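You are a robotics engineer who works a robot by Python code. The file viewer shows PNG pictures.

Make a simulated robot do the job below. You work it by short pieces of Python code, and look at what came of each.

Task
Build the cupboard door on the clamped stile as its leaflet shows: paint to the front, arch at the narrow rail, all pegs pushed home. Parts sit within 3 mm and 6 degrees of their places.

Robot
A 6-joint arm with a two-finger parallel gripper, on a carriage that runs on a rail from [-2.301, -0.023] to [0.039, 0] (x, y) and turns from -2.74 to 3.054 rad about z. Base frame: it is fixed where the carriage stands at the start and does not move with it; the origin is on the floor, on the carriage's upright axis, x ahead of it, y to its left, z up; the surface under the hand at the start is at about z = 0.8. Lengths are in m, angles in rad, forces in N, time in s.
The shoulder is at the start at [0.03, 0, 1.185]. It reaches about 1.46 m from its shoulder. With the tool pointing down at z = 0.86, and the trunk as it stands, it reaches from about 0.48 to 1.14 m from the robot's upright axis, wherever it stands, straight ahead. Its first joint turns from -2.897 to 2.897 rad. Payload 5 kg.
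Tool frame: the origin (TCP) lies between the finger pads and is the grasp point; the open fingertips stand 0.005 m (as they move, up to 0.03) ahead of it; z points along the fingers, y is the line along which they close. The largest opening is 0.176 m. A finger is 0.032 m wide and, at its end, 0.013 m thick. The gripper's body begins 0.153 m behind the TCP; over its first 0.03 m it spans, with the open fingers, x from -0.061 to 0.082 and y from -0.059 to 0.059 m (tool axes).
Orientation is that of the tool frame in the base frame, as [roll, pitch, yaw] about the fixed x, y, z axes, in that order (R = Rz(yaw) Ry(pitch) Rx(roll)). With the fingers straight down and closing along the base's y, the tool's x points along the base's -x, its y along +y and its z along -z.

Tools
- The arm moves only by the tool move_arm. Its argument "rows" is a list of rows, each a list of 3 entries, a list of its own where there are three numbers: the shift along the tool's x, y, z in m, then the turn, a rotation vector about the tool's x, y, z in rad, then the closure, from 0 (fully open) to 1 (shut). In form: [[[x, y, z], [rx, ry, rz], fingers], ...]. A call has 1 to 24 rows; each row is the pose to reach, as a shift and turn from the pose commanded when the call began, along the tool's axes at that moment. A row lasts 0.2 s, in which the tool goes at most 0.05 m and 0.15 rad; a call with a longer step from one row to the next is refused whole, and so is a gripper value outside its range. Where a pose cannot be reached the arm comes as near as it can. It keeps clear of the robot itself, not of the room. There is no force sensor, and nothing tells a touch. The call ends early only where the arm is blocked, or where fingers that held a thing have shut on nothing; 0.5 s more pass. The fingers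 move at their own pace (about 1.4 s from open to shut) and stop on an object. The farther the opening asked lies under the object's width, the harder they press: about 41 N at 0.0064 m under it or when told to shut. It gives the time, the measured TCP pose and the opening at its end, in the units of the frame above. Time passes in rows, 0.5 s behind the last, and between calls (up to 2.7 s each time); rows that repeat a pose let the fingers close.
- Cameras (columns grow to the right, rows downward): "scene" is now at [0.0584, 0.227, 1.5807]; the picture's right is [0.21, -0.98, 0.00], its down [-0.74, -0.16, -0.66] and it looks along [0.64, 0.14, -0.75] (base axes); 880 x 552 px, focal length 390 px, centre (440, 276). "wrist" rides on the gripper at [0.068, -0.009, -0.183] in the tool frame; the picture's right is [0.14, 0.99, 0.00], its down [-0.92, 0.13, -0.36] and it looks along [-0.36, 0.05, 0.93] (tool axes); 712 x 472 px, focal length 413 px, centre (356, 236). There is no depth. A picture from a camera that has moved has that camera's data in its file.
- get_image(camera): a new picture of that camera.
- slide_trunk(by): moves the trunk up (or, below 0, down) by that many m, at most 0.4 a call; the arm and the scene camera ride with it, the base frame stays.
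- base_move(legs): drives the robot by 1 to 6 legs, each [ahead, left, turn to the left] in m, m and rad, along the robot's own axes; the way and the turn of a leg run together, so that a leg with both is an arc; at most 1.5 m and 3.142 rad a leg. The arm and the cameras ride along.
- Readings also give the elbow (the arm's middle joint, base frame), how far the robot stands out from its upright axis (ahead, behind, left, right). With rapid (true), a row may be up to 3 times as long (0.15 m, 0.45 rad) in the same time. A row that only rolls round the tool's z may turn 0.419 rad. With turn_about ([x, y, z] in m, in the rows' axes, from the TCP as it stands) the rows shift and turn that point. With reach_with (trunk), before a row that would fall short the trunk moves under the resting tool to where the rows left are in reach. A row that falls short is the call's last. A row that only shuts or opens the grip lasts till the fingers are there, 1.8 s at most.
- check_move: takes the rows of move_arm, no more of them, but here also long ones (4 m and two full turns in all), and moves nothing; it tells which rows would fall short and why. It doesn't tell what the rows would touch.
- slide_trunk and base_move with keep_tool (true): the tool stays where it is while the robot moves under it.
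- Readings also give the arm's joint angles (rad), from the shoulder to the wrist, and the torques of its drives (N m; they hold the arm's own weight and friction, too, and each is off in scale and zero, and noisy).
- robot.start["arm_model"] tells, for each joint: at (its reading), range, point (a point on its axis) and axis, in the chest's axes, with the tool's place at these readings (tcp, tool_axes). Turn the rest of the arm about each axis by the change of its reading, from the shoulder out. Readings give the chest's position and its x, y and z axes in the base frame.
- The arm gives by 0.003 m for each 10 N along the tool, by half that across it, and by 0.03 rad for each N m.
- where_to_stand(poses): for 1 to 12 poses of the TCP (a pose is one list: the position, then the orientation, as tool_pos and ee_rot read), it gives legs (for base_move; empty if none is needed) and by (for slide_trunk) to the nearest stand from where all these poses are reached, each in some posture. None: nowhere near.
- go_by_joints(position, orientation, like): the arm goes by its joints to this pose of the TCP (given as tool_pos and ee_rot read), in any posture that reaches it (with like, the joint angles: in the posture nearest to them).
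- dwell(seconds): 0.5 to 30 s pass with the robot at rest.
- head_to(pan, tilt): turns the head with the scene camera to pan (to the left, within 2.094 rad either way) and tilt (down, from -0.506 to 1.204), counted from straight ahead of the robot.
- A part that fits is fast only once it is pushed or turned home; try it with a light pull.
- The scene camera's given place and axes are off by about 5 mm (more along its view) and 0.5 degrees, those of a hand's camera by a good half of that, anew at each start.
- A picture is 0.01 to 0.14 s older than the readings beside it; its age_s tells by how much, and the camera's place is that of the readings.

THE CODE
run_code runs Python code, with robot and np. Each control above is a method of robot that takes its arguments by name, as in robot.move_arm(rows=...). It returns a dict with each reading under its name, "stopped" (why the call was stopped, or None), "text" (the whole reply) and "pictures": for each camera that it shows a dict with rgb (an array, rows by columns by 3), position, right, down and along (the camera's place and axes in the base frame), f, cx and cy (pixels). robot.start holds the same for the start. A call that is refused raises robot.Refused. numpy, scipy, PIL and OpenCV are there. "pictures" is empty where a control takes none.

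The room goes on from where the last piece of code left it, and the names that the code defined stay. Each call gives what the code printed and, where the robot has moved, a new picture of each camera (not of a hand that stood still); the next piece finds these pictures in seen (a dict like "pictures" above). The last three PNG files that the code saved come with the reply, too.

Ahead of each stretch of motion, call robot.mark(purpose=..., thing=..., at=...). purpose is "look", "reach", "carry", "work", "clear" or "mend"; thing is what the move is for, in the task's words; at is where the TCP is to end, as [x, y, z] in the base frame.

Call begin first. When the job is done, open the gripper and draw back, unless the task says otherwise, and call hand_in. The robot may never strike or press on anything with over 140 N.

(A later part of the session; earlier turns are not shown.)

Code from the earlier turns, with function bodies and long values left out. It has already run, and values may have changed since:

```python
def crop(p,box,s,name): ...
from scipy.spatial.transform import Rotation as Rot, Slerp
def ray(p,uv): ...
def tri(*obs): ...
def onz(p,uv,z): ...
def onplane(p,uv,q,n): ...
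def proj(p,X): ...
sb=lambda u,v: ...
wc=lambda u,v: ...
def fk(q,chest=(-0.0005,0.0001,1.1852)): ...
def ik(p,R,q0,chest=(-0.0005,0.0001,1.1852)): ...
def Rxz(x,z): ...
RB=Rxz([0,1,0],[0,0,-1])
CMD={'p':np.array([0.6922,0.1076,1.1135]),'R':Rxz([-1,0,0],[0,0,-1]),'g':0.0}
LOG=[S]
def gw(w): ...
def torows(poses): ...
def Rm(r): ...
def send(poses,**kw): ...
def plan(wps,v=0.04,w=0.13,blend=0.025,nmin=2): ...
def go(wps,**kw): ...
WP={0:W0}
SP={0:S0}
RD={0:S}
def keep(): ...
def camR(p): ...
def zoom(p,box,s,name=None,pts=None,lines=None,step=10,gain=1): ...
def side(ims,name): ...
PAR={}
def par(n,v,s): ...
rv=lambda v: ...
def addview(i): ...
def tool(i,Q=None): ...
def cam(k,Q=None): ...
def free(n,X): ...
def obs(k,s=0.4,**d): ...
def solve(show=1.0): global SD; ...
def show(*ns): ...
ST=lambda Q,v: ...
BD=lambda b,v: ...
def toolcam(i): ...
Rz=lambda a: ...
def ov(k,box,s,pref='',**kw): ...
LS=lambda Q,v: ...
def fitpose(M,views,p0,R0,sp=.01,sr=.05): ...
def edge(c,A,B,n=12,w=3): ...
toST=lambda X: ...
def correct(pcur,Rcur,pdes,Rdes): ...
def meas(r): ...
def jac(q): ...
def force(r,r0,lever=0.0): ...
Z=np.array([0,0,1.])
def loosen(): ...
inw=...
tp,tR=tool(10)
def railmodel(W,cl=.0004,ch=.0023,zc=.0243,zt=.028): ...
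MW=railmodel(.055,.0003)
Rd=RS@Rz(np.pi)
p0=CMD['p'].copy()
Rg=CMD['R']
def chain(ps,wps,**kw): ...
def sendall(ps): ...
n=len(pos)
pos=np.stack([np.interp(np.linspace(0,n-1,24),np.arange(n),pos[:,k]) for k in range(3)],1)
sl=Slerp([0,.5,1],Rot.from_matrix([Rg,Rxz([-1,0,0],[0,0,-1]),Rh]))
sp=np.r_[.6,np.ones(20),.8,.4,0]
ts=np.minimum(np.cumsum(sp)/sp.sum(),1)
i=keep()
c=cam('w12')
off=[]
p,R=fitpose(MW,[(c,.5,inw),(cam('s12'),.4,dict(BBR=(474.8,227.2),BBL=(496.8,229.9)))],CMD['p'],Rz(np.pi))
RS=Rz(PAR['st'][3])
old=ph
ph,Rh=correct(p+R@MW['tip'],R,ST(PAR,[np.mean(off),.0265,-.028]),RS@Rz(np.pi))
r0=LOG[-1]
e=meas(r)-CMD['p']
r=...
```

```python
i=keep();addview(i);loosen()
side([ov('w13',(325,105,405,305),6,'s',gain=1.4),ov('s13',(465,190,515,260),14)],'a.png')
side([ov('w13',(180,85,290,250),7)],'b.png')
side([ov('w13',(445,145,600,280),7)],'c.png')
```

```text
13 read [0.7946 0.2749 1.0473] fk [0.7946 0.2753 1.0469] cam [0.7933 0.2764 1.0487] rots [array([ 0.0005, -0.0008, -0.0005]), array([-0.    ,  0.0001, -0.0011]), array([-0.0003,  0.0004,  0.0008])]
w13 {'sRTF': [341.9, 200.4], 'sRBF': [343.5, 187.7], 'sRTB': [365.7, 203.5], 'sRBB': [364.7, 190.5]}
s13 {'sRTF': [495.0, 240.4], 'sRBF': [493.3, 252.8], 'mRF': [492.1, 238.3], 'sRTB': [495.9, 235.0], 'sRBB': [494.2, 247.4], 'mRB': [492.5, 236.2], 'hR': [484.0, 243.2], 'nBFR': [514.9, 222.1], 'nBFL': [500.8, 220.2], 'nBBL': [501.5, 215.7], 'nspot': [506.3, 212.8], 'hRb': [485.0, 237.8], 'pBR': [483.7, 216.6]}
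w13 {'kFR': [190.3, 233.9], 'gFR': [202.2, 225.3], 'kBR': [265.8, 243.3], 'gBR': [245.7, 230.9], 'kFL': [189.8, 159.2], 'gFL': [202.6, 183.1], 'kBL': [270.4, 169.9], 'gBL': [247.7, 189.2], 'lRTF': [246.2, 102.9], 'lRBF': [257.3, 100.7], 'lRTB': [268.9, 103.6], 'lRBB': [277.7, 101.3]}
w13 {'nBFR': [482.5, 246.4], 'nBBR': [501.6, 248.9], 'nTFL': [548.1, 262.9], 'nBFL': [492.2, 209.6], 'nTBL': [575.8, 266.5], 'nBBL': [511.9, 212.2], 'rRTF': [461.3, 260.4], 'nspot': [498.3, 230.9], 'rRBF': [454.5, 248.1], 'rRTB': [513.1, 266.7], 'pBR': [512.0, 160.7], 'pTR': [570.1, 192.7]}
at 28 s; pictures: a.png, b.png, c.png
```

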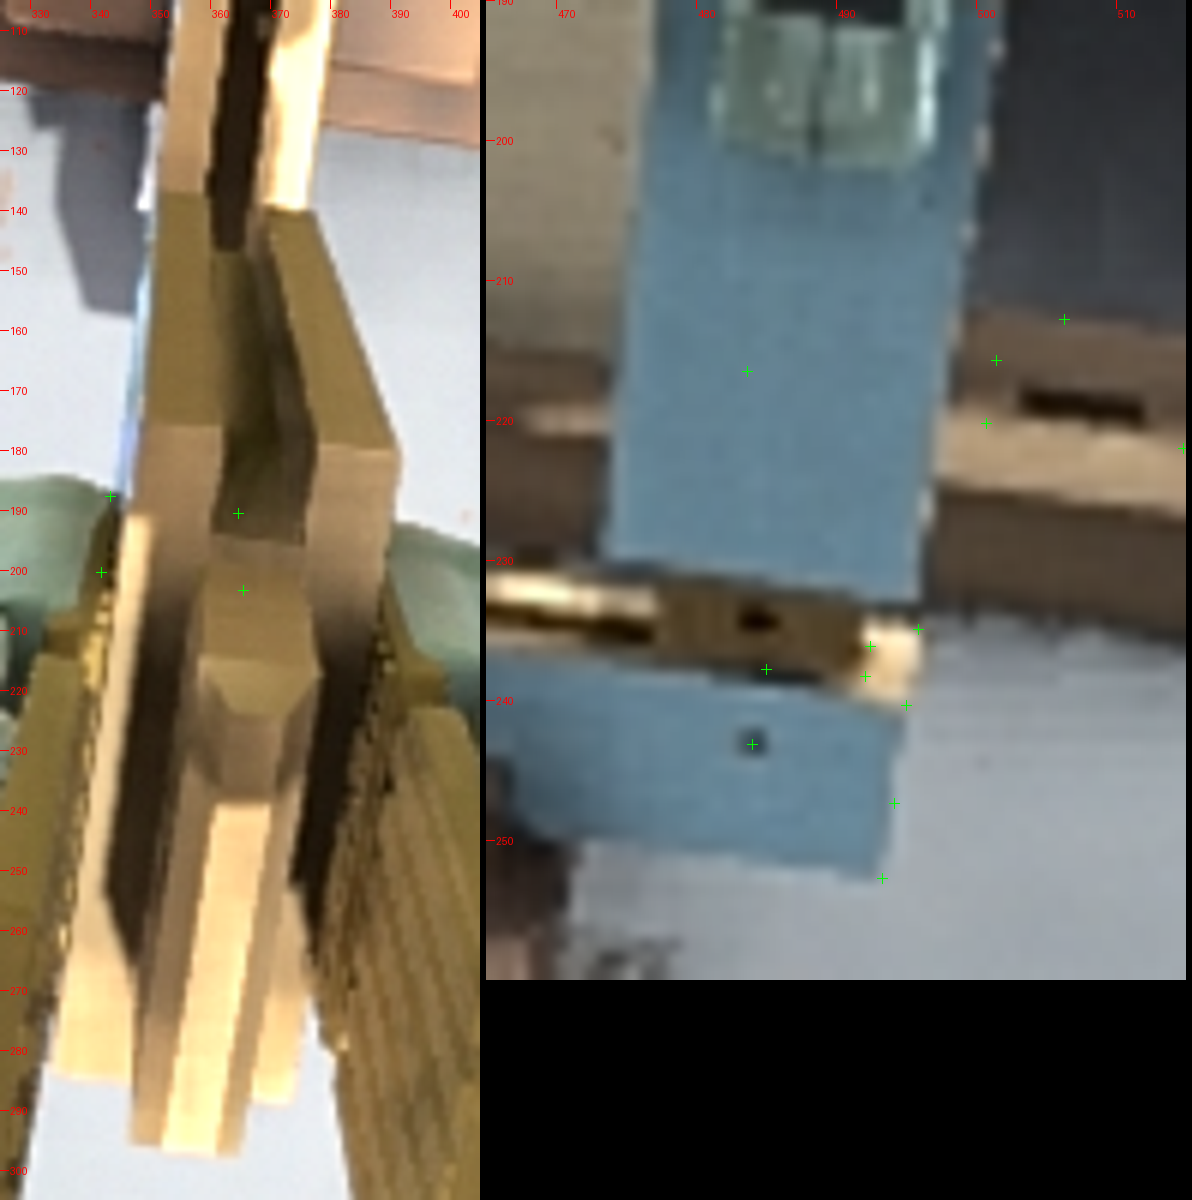

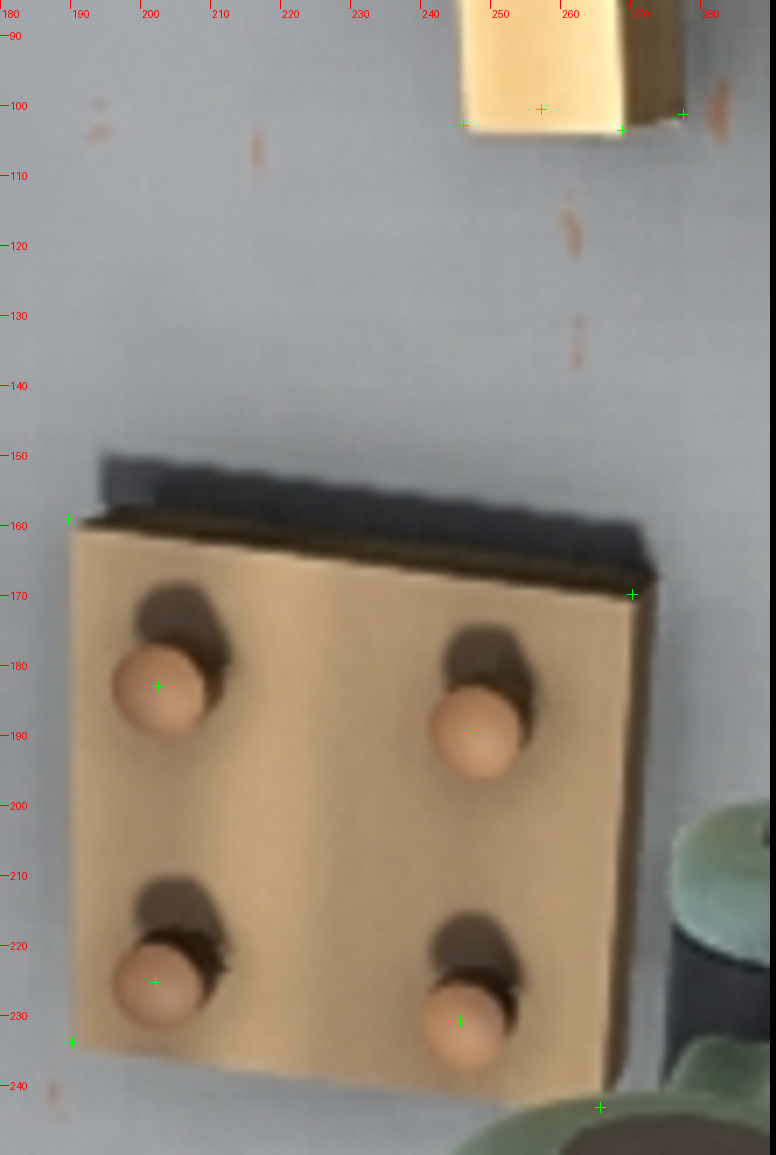

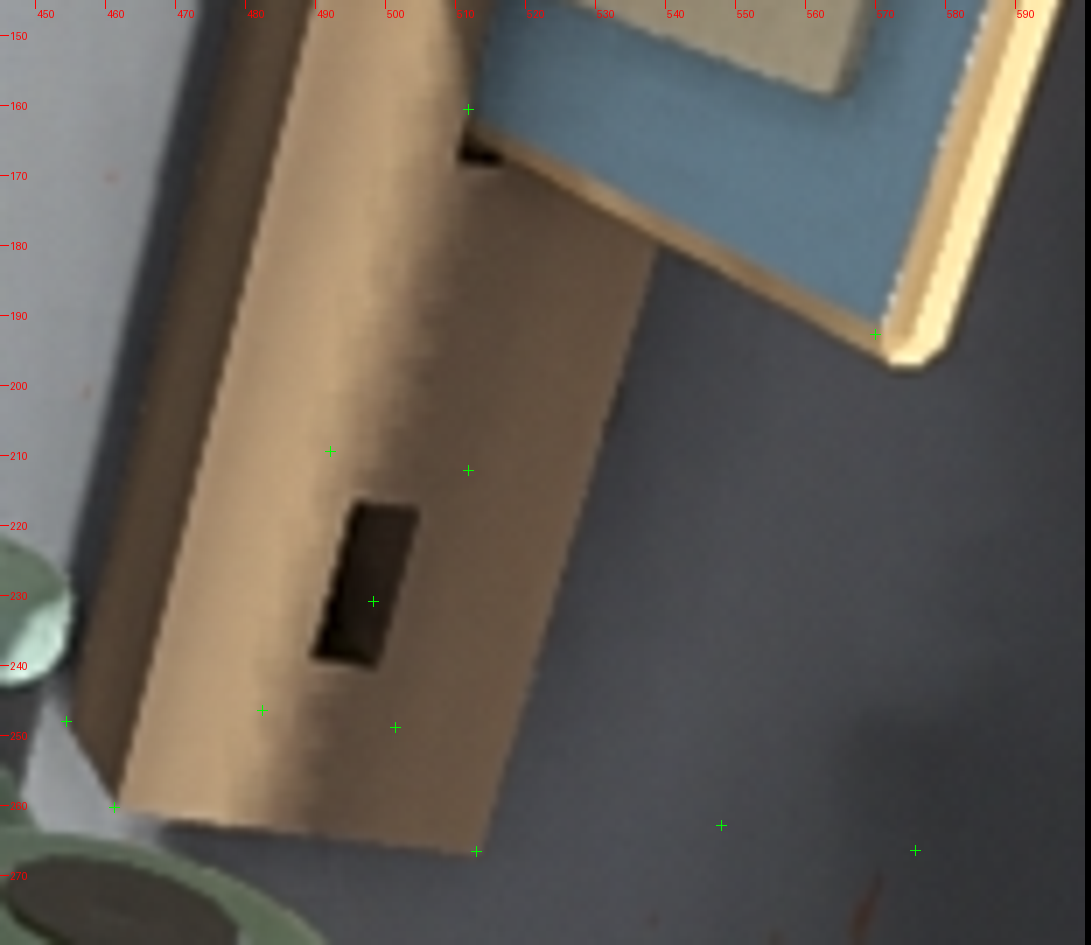

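```python
obs('w13',kFR=(190.4,234.4),kFL=(190.0,160.1),kBL=(270.7,170.7),gFR=(202.5,225.9),gBR=(246.2,231.5),gFL=(202.7,183.6),gBL=(248.0,189.7),lRTF=(246.4,103.8),lRTB=(269.2,104.4),lRBB=(277.9,102.1),rRTF=(461.9,260.8),rRBF=(455.0,248.5),rRTB=(513.5,267.2),pBR=(512.3,161.3),pTR=(570.6,192.9))
solve();c=cam('w13');show('v13')
for x in (-.01,.01):
    e=edge(c,ST(PAR,[x,.07,0]),ST(PAR,[x,.15,0]),8,2);d=np.array([toST(onz(c,u,PAR['st'][2]))[0] for u in e]);print(x,d)
in2=dict(TBR=(347.5,174.6),TFR=(392.2,180.4),TFL=(373.8,289.0),TBL=(332.8,284.0),BBR=(351.2,136.3),BFR=(377.3,140.2),cBR=(357.8,213.9),cFR=(378.2,216.5),tBR=(362.7,223.4),tFR=(371.6,224.6),tFL=(360.8,297.6),tBL=(352.0,296.5))
p,R=fitpose(MW,[(c,.5,in2),(cam('s13'),.4,dict(BBR=(473.4,229.9),BBL=(495.6,232.8)))],CMD['p'],Rz(np.pi))
print('top',toST(p+R@MW['top']),'tip',toST(p+R@MW['tip']),Rot.from_matrix(R@Rz(np.pi)).as_rotvec())
def blob(c,uv,r=3):
    im=np.asarray(c['rgb']).astype(float).mean(2);u,v=int(uv[0]),int(uv[1]);P_=im[v-r:v+r+1,u-r:u+r+1]
    w=np.maximum(np.median(P_)-P_-.15*(np.median(P_)-P_.min()),0);yy,xx=np.mgrid[v-r:v+r+1,u-r:u+r+1]+.5
    return np.array([(w*xx).sum(),(w*yy).sum()])/w.sum()
cs=cam('s13');nx=RS[:,0]
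print('tenon hole',toST(onplane(cs,blob(cs,(484.4,234.3),2),ST(PAR,[-.004,0,0]),nx)),'stile hole',toST(onplane(cs,blob(cs,(484,243),2),ST(PAR,[-.01,0,0]),nx)))
print(np.array(LOG[13]['joint torques'])-LOG[12]['joint torques']);print(jac(LOG[13]['joint angles']))
```

```text
rms px 0.187 [('w0', 'lRBF', [-1.1, -0.4])]
v13 [-0.0002  0.0001 -0.0002  0.0005  0.0002 -0.0007] +- [0.0004 0.0004 0.0003 0.0012 0.0011 0.0009]
-0.01 [-0.0104 -0.0102 -0.0104 -0.0102 -0.0103 -0.0103 -0.0103 -0.009 ]
0.01 [0.0101 0.01   0.0101 0.0101 0.01   0.01   0.01   0.0101]
res [-0.3 -1.4 -0.1 -1.  -0.3  1.1  0.4  1.3 -0.9  0.5  0.7  0.2  0.2  1.2
 -0.5  1.2  0.6  0.7  0.1  0.5 -0.8 -2.1  0.6 -1.8 -0.6 -0.7 -0.6 -0.6] sd [0.0001 0.0002 0.0005 0.0017 0.0017 0.0031]
top [0.0002 0.0283 0.156 ] tip [-0.0001  0.0284 -0.002 ] [0.0008 0.0015 0.0096]
tenon hole [-0.004   0.0285  0.0102] stile hole [-0.01    0.0264 -0.0143]
[ 0.13 15.68 -1.16  7.58  0.77 -0.7  -0.15]
[[ 0.275  -0.1299  0.     -0.5841 -0.0803 -0.3144  0.0001]
 [-0.7655 -0.0462  0.     -0.2079  0.2303 -0.1098  0.    ]
 [ 0.     -0.8134  0.     -0.3758  0.0017 -0.0003 -0.    ]
 [ 0.     -0.3353  0.     -0.3353  0.6905 -0.3297 -0.0015]
 [ 0.      0.9421  0.      0.9421  0.2458  0.9441  0.0065]
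 [-1.      0.      0.      0.     -0.6803  0.0066 -1.    ]]
at 28 s; pictures: none, as the robot has not moved
```

```python
ph=ph+[-.0004,-.0018,0.0005]
robot.mark(purpose='mend',thing='wide rail',at=(ph+Z*.018).tolist())
r=send([(ph+Z*.027+[0,.001,0],Rh,1.0)]+[(ph+Z*d,Rh,1.0) for d in (.028,.025,.021,.018)]);e=meas(r)-CMD['p'];print(e,force(r,r0,.15))
if e[2]<.003:
    robot.mark(purpose='work',thing='wide rail',at=ph.tolist())
    r=send([(ph+Z*d,Rh,1.0) for d in (.012,.006,.001,-.003,-.008,-.003)]);print(meas(r)-ph,force(r,r0,.15))
```

```text
# 14 t 29.4 stopped None pos [0.7949, 0.2723, 1.0415] err mm [ 1.2 -0.6  0.6] rot err [ 0.002  -0.0037  0.0016] w 0.0201 
 q [-0.34, 0.67, 0.0, 1.662, 0.01, 0.806, 1.899] tau [0.57, -69.86, -4.62, -15.95, -0.34, -0.3, -0.09] chest [-0.0003, 0.0002, 1.1847] []
[0.0007 0.     0.0004] [-0.4 -0.6  1.6]
# 15 t 30.8 stopped None pos [0.7945, 0.2734, 1.0242] err mm [0.8 0.5 4.3] rot err [-0.002   0.0004  0.0016] w 0.0201 
 q [-0.342, 0.691, 0.0, 1.665, 0.007, 0.789, 1.902] tau [1.84, -61.28, -4.51, -12.17, -0.13, -0.4, -0.12] chest [-0.0007, 0.0001, 1.1848] []
[0.0004 0.001  0.0006] [-0.3 -0.4 -9.1]
at 31 s; pictures: scene, wrist
```

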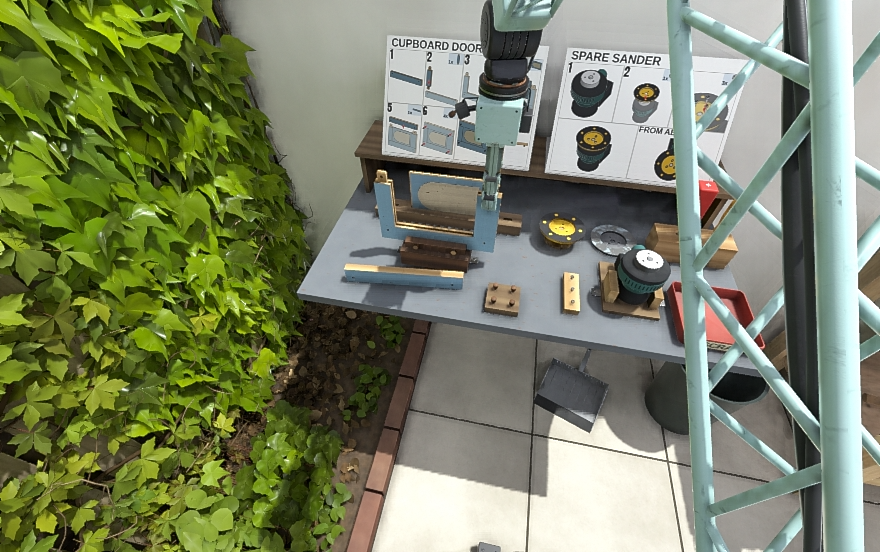

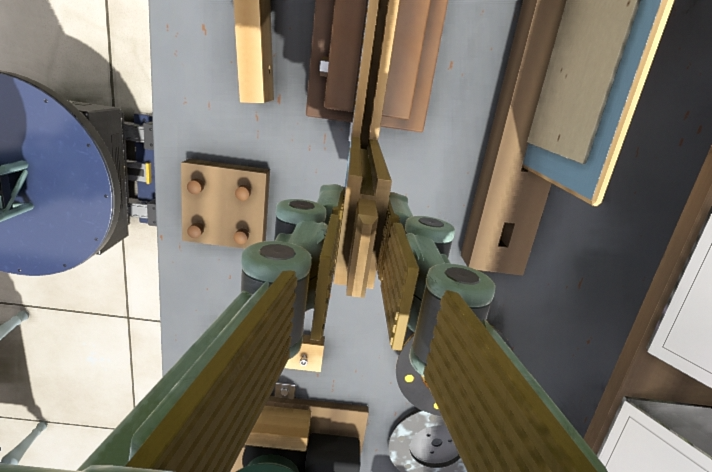

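```python
i=keep()
side([zoom(WP[i],(335,110,395,200),9,gain=1.4),zoom(SP[i],(465,205,510,260),15)],'a.png')
show('p_pTL','p_pTR','p_pBR')
print('field corner',tri((cam('w0'),(510.1,406.8)),(cam('w12'),(563.0,154.5)),(cam('w13'),(564.0,159.0))))
pn=RS[:,0];pq=PAR['p_pTR']+[.003,0,0]
print('tip R',onplane(cam('w12'),(573.5,191.5),pq,pn),onplane(cam('w1'),(217.5,220),pq,pn),'top',onplane(cam('w12'),(578.5,185),pq+[.0015,0,0],pn))
pq=PAR['p_pTL']+[.003,0,0]
print('L',[onplane(cam('w6'),u,pq+[d,0,0],pn) for u,d in (((112.7,121.0),.0015),((118.8,121.8),-.0015),((121.8,126.3),-.0015))])
print('thick',[onz(cam('w10'),u,PAR['p_pTL'][2]) for u in ((385.8,94),(400.4,96.2),(387.8,102.5),(395.8,103.3))])
zoom(WP[i],(500,0,700,220),5,'b.png')
```

```text
p_pTL [0.9359 0.5059 0.9579] +- [0.0005 0.0004 0.003 ]
p_pTR [0.9379 0.2937 0.9567] +- [0.0004 0.0003 0.003 ]
p_pBR [0.9403 0.2941 0.8368] +- [0.0005 0.0004 0.0032]
field corner (array([0.9367, 0.3131, 0.937 ]), [np.float64(0.1), np.float64(0.4), np.float64(0.5)])
tip R [0.9409 0.2912 0.9599] [0.941  0.2901 0.9582] top [0.9424 0.2963 0.9607]
L [array([0.9404, 0.506 , 0.9617]), array([0.9374, 0.5061, 0.9609]), array([0.9374, 0.509 , 0.9579])]
thick [array([0.9423, 0.506 , 0.9579]), array([0.9359, 0.506 , 0.9579]), array([0.9409, 0.5093, 0.9579]), array([0.9374, 0.5092, 0.9579])]
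at 31 s; pictures: a.png, b.png
```

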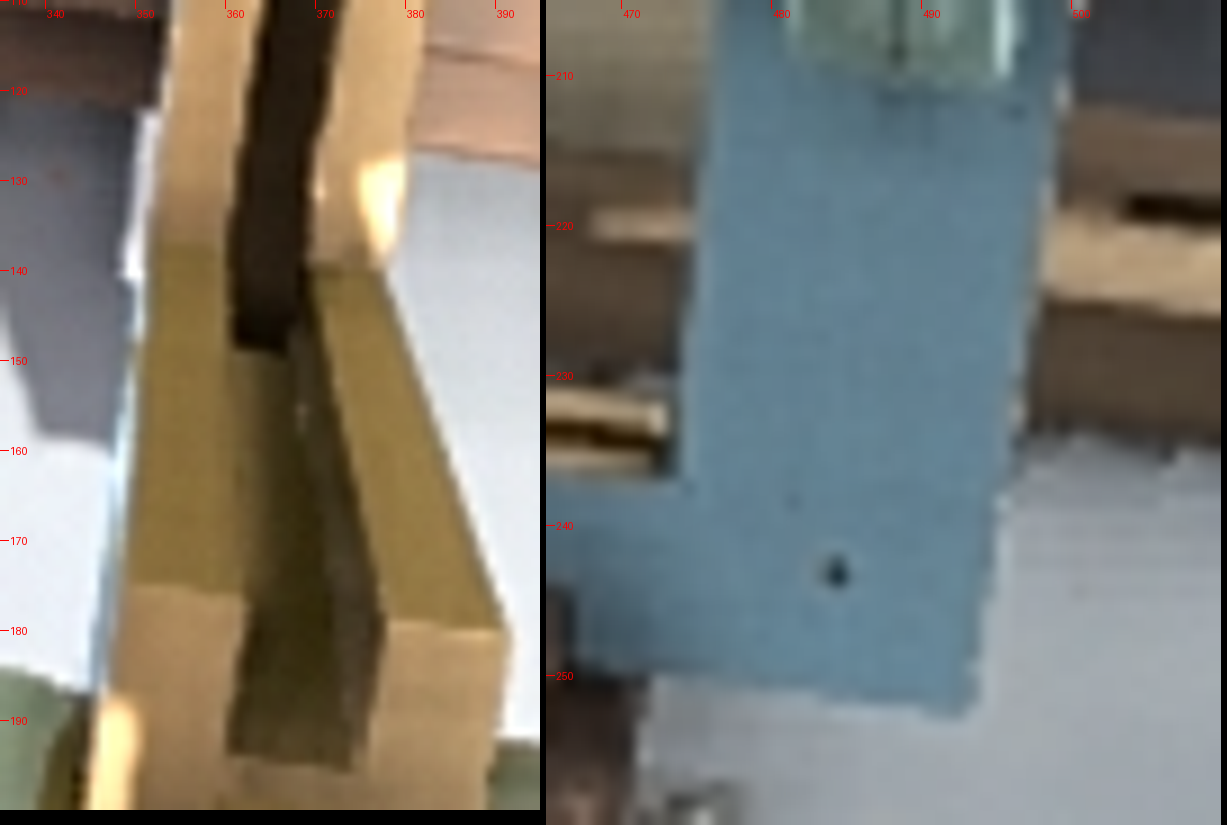

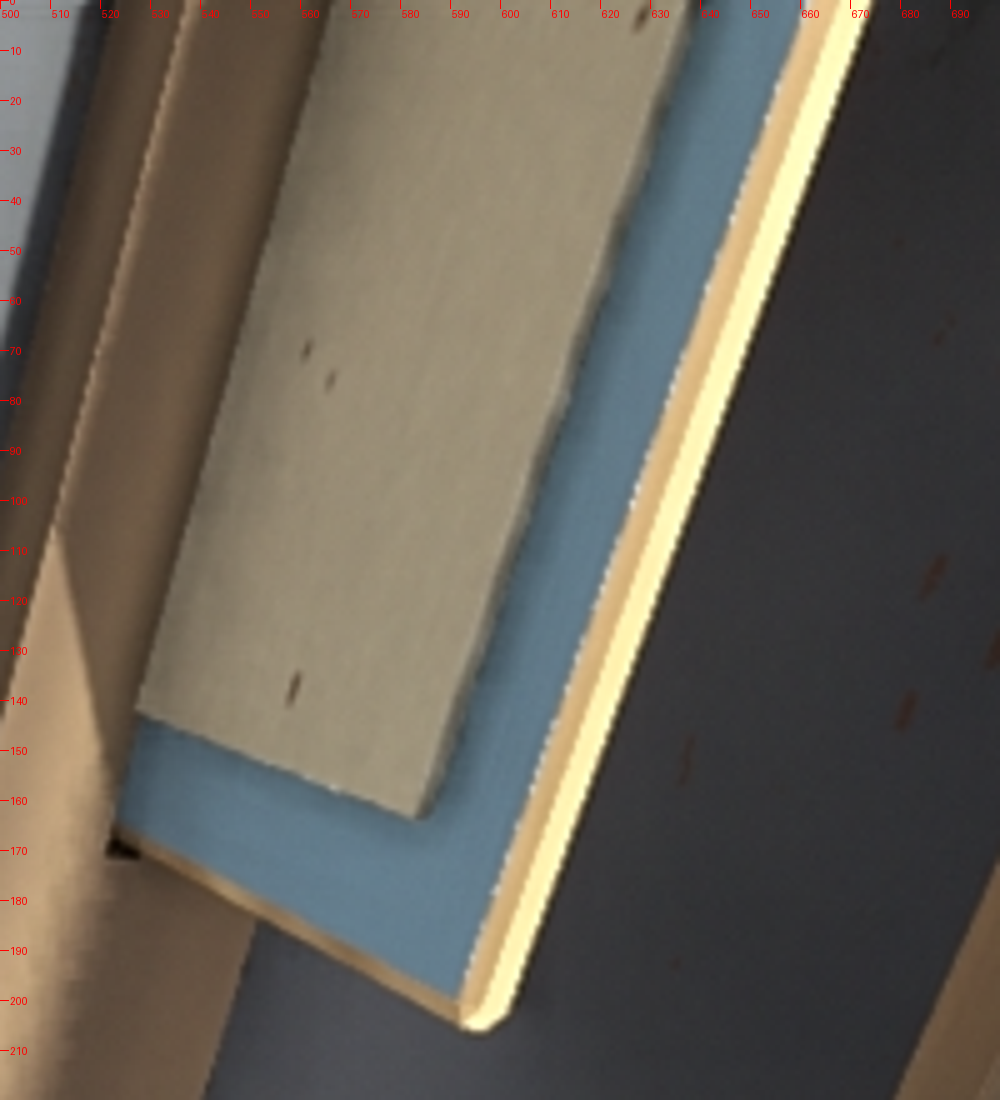

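```python
Rg=Rz(.0095)@RB;gp=np.array([.9420,.412,.9705])
robot.mark(purpose='clear',thing='wide rail',at=(ph+[0,.015,.07]).tolist())
r=send(chain([(CMD['p'],Rh,gw(.040))],[(ph+[0,.015,.07],Rg,None)],v=.035))
def snap():
    i=len(LOG)-1;WP[i]=robot.get_image(camera='wrist')['pictures']['wrist'];SP[i]=robot.get_image(camera='scene')['pictures']['scene'];RD[i]=LOG[-1];return i
snap()
robot.mark(purpose='reach',thing='panel',at=gp.tolist())
ps=plan([((.85,.345,1.10),Rg,None),(gp+[0,0,.08],None,gw(.032)),(gp+[0,0,.03],None,None)],v=.035,blend=.018)
r=send(ps+[(gp+[0,0,.012],Rg,gw(.028)),(gp,Rg,gw(.024)),(gp,Rg,1.0)])
```

```text
# 16 t 32.7 stopped None pos [0.7961, 0.2891, 1.0929] err mm [2.4 1.2 0. ] rot err [ 0.004  -0.0006 -0.0043] w 0.04 
 q [-0.36, 0.634, 0.0, 1.604, 0.005, 0.904, 1.922] tau [1.26, -65.8, -5.02, -16.92, 0.04, -0.29, -0.09] chest [-0.0004, 0.0002, 1.1848] []
# 17 t 35.9 stopped None pos [0.9426, 0.4095, 0.9712] err mm [ 0.6 -2.5  0.7] rot err [-0.0029 -0.0056  0.0027] w 0.006 
 q [-0.424, 0.997, 0.0, 1.1, -0.003, 1.044, 1.984] tau [0.66, -84.1, -4.88, -19.19, -0.02, -0.41, -0.23] chest [-0.0004, 0.0002, 1.1848] []
at 36 s; pictures: scene, wrist
```

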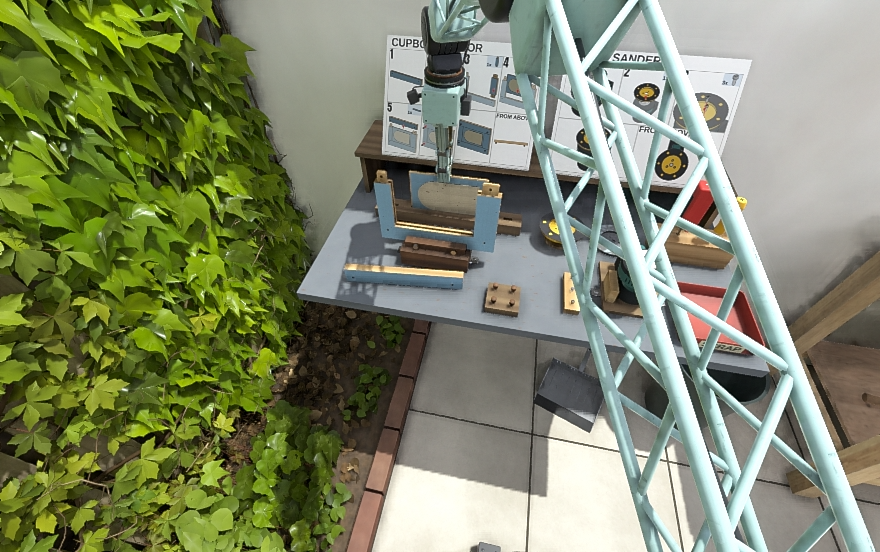

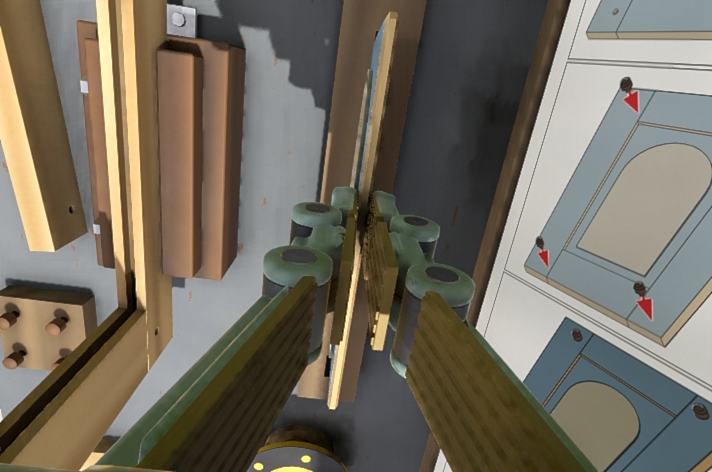

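```python
i=keep();addview(i);addview(16);loosen()
side([ov('w17',(355,0,415,90),10),ov('w17',(305,340,365,420),10)],'a.png')
side([ov('w17',(0,190,200,400),5),ov('w17',(240,440,300,472),6)],'b.png')
side([zoom(WP[16],(0,0,712,472),1.2,step=100),ov('w16',(325,130,405,280),7,'s',gain=1.3)],'c.png')
```

```text
17 read [0.9426 0.4095 0.9712] fk [0.9411 0.4108 0.9694] cam [0.9415 0.411  0.9716] rots [array([-0.0007, -0.0024, -0.0013]), array([ 0.0002,  0.0014, -0.0012]), array([0.0002, 0.0005, 0.0012])]
16 read [0.7961 0.2891 1.0929] fk [0.7951 0.2898 1.0929] cam [0.7943 0.2881 1.0947] rots [array([ 0.0004, -0.0022, -0.0002]), array([-0.0001, -0.    ,  0.0003]), array([-0.0001,  0.0011, -0.    ])]
w17 {'pBL': [375.2, 38.3], 'pTL': [381.1, 14.4]}
w17 {'nBFR': [317.5, 383.2], 'nBBR': [338.4, 385.6], 'nBFL': [322.3, 348.5], 'nBBL': [344.0, 351.1], 'nspot': [317.8, 381.1], 'rRTB': [354.0, 401.8], 'pTR': [323.8, 402.9]}
w17 {'sRTF': [121.9, 367.0], 'sRBF': [148.8, 333.5], 'mRF': [129.3, 359.3], 'sRTB': [148.7, 370.0], 'sRBB': [172.5, 336.3], 'mRB': [140.3, 360.6], 'hR': [129.9, 326.6], 'kFR': [6.4, 364.0], 'gFR': [9.8, 361.9], 'kBR': [90.0, 373.2], 'gBR': [58.3, 367.4], 'gFL': [2.2, 321.8], 'kBL': [82.3, 303.6], 'gBL': [52.8, 327.9], 'hRb': [156.4, 329.8], 'lRTF': [29.5, 249.2], 'lRBF': [65.1, 230.3], 'lRTB': [54.7, 250.0], 'lRBB': [87.6, 231.0]}
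w17 {'y2': [258.5, 465.4]}
w16 {'sRTF': [340.9, 199.9], 'sRBF': [342.4, 188.5], 'sRTB': [361.8, 202.7], 'sRBB': [361.3, 191.1]}
at 36 s; pictures: a.png, b.png, c.png
```

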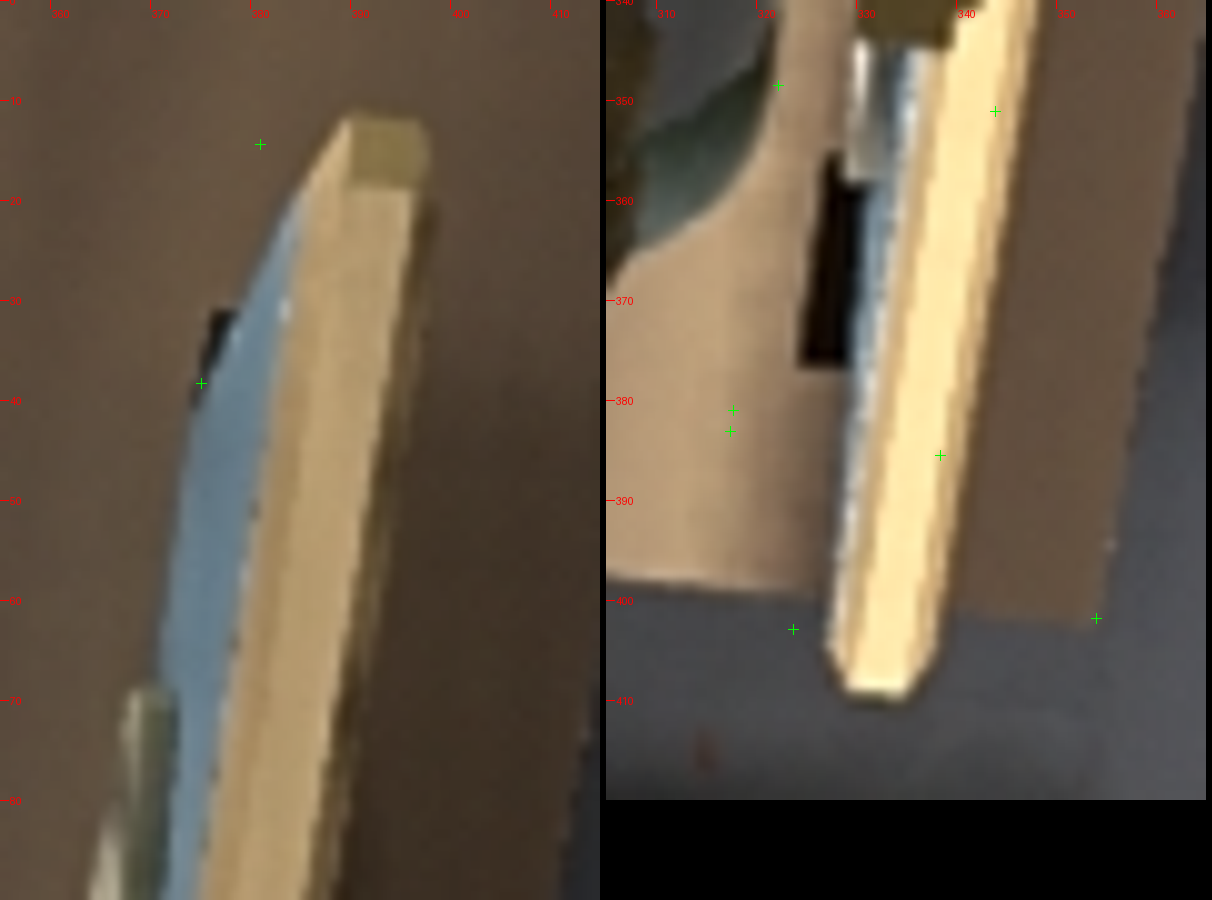

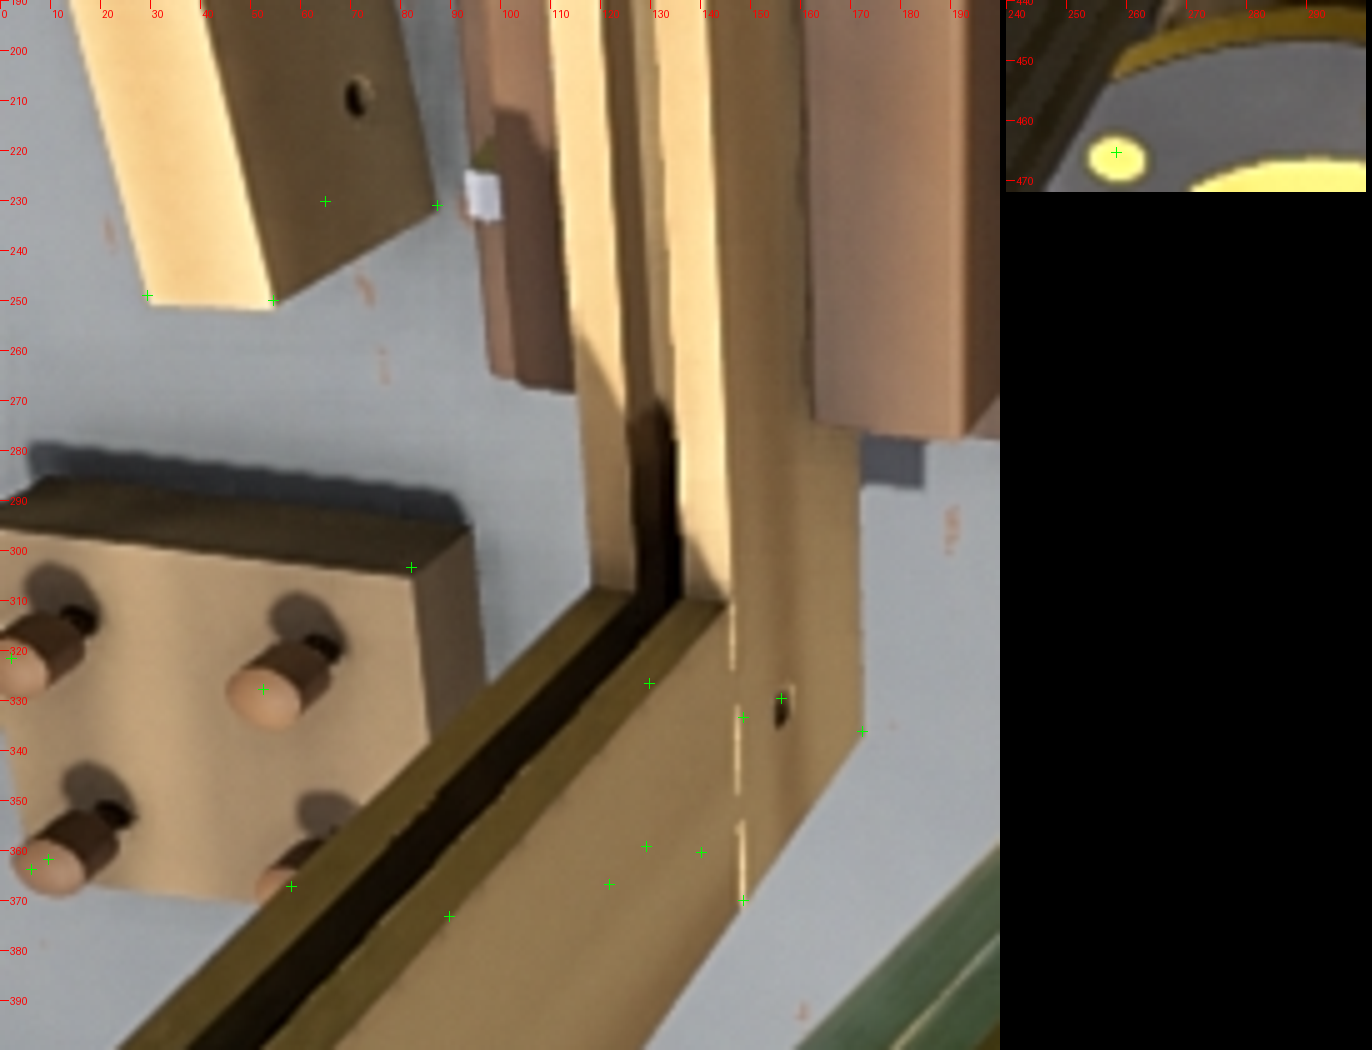

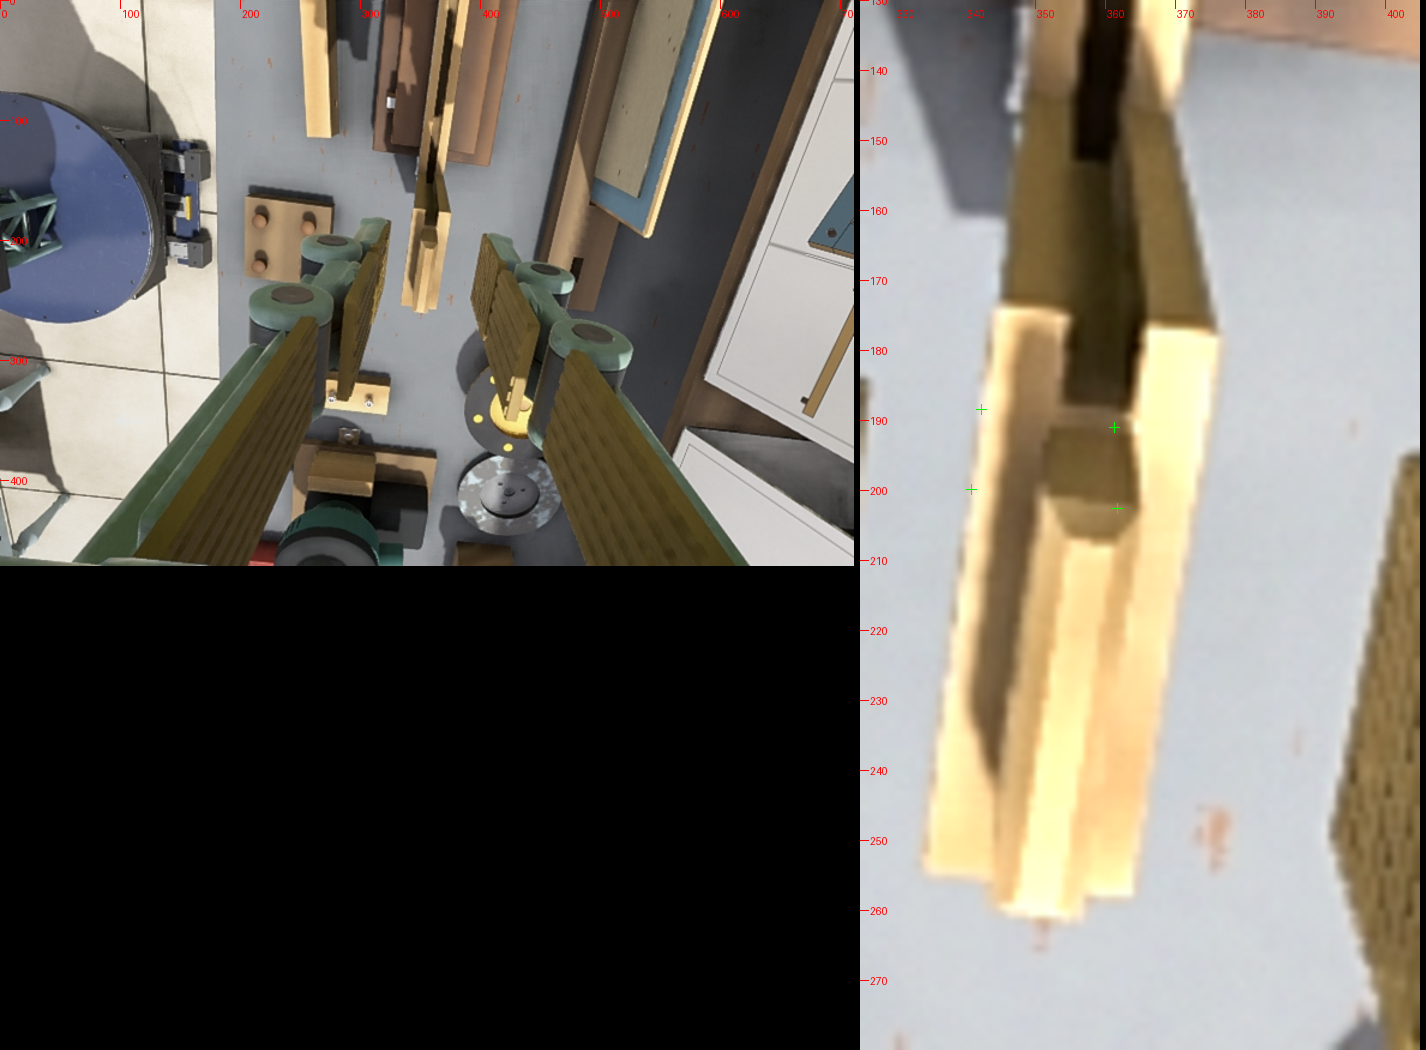

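```python
obs('w17',sRTB=(148.8,371.5),sRBB=(172.8,337.7),hRb=(156.8,331.3),kBL=(82.4,305.4),gBL=(53.0,329.4),gFR=(9.9,363.4),lRTF=(29.8,251.0),lRTB=(55.0,251.9),lRBB=(87.7,232.3),y2=(258.6,466.5),rRTB=(354.0,402.8))
solve()
MP={}
for e,sy in (('L',1),('R',-1)):
    for t,z0,sz in (('T',0,-1),('B',-.144,1)):
        MP['b'+t+e]=np.array([-.003,sy*.1062,z0+sz*.0033])
        for f_,x in (('F',-.0016),('B',.0016),('',0)):
            MP['t'+t+e+f_]=np.array([x,sy*.1062,z0]);MP['s'+t+e+f_]=np.array([x,sy*.1095,z0+sz*.0033])
MP['rackL']=np.array([-.003,.1062,-.1245]);MP['bot']=np.array([0,0,-.144])
inp=dict(bTL=(385.2,20.0),tTLF=(389.7,18.6),tTLB=(396.5,19.3),sTLF=(390.3,11.2),sTLB=(397.0,12.1),tTRF=(328.9,408.8),tTRB=(335.0,409.4))
p,R=fitpose(MP,[(cam('w17'),.5,dict(inp,rackL=(374.8,40.5)))],np.array([.942,.40,.9605]),Rz(.0095),sp=.003,sr=.01)
tp,tR=tool(17);print(p,Rot.from_matrix(R).as_rotvec(),tp-CMD['p'],Rot.from_matrix(tR@CMD['R'].T).as_rotvec())
zs=PAR['st'][2]+.13
print('wide top',[toST(onz(cam('w16'),u,zs)) for u in ((344.3,173.3),(376.3,177.3),(334.0,254.5),(364.0,258.0))])
RS=Rz(PAR['st'][3]);Rh=RS@R.T@tR;ph=ST(PAR,[0,.1575,-.008])-Rh@tR.T@(p+R@MP['bot']-tp);print(ph,Rot.from_matrix(Rh@RB.T).as_rotvec())
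assert abs(p[2]-.9605)<.003 and Rot.from_matrix(Rh@RB.T).magnitude()<.03
robot.mark(purpose='carry',thing='panel',at=ph.tolist())
p0=CMD['p'].copy();Rg=CMD['R']
ps=chain([(p0+[0,0,d],Rg,1.0) for d in (.006,.018,.036)],[(p0+[0,0,.07],None,None),((.88,ph[1],ph[2]+.185),Rh,None),(ph+[0,0,.19],None,None),(ph+[0,0,.165],None,None)],v=.04,blend=.02)
r=send(ps+[(ph+Z*d,Rh,1.0) for d in (.155,.147)])
```

```text
rms px 0.185 [('w0', 'lRBF', [-1.1, -0.4])]
res [ 0.4 -1.7 -1.   0.2  0.4  1.3 -0.6 -0.3  0.8  0.3  0.9 -0.  -0.8 -0.
 -0.2  0.3] sd [0.0001 0.0001 0.0003 0.0028 0.0028 0.0011]
[0.942  0.3991 0.9599] [ 0.006  -0.0063  0.009 ] [-0.0004 -0.0008  0.0004] [-0.0017 -0.0034  0.0033]
wide top [array([-0.01  ,  0.0545,  0.13  ]), array([0.0099, 0.0547, 0.13  ]), array([-0.01  , -0.0004,  0.13  ]), array([ 0.0101, -0.0002,  0.13  ])]
[0.7924 0.418  1.0435] [-0.0077  0.0029  0.0125]
# 18 t 39.3 stopped None pos [0.7938, 0.4182, 1.1898] err mm [ 1.4  0.2 -0.7] rot err [-0.0012 -0.0024  0.0027] w 0.006 
 q [-0.504, 0.644, 0.0, 1.354, -0.009, 1.148, 2.065] tau [1.23, -71.46, -4.66, -20.65, -0.09, -0.4, -0.07] chest [-0.0003, 0.0002, 1.1848] []
at 39 s; pictures: scene, wrist
```

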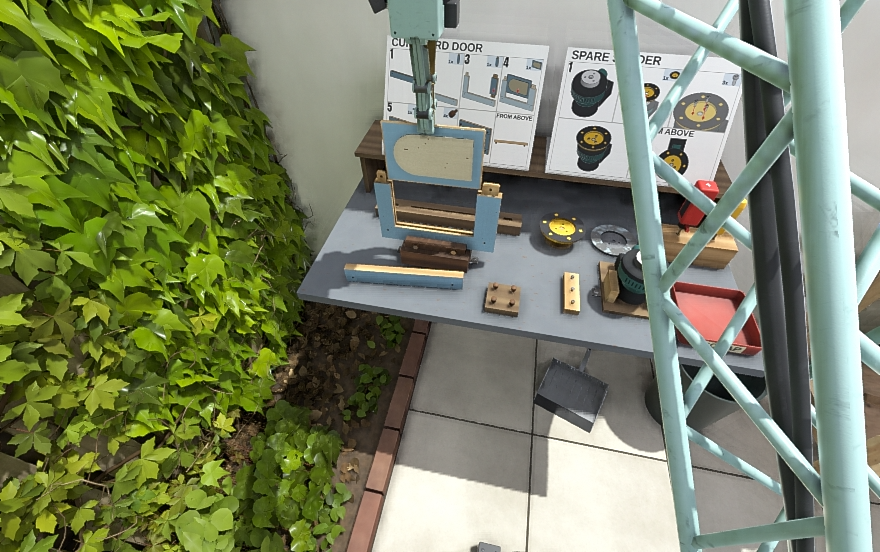

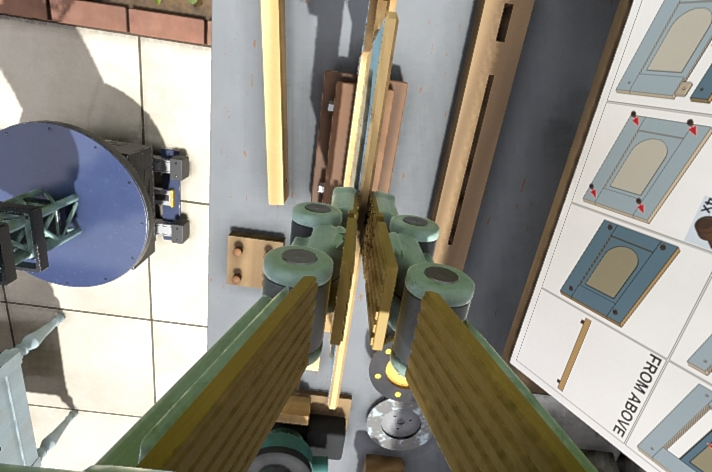

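```python
i=keep();addview(i);loosen()
side([ov('w18',(350,0,410,90),11,'s',gain=1.2),ov('w18',(315,240,385,360),8,'s')],'a.png')
side([ov('s18',(368,155,413,200),16,'zz',step=5),ov('s18',(462,165,507,210),16,'zz',step=5)],'b.png')
side([ov('w18',(220,190,295,295),6),ov('s18',(375,112,405,142),13,'zz',step=5),ov('s18',(465,118,495,148),13,'zz',step=5)],'c.png')
```

```text
18 read [0.7938 0.4182 1.1898] fk [0.7941 0.4187 1.1905] cam [0.7928 0.4187 1.1919] rots [array([ 0.0007, -0.0001,  0.0009]), array([ 0.0005, -0.0009, -0.0008]), array([-0.0006,  0.0005, -0.0001])]
w18 {'sLTF': [366.3, 12.2], 'sLBF': [365.4, 17.6], 'sLTB': [385.7, 15.4], 'sLBB': [383.2, 20.5]}
w18 {'sRTF': [330.8, 272.4], 'sRBF': [332.7, 258.2], 'sRTB': [346.3, 274.4], 'sRBB': [347.1, 260.1]}
s18 {}
s18 {}
w18 {'kFR': [225.4, 283.6], 'gFR': [234.9, 279.6], 'kBR': [278.5, 290.3], 'gBR': [265.1, 283.5], 'kFL': [226.9, 234.8], 'gFL': [236.1, 252.3], 'kBL': [282.6, 242.1], 'gBL': [267.1, 256.5], 'lRTF': [267.7, 204.0], 'lRBF': [273.9, 195.0], 'lRTB': [282.9, 204.6], 'lRBB': [288.0, 195.5]}
s18 {}
s18 {}
at 39 s; pictures: a.png, b.png, c.png
```

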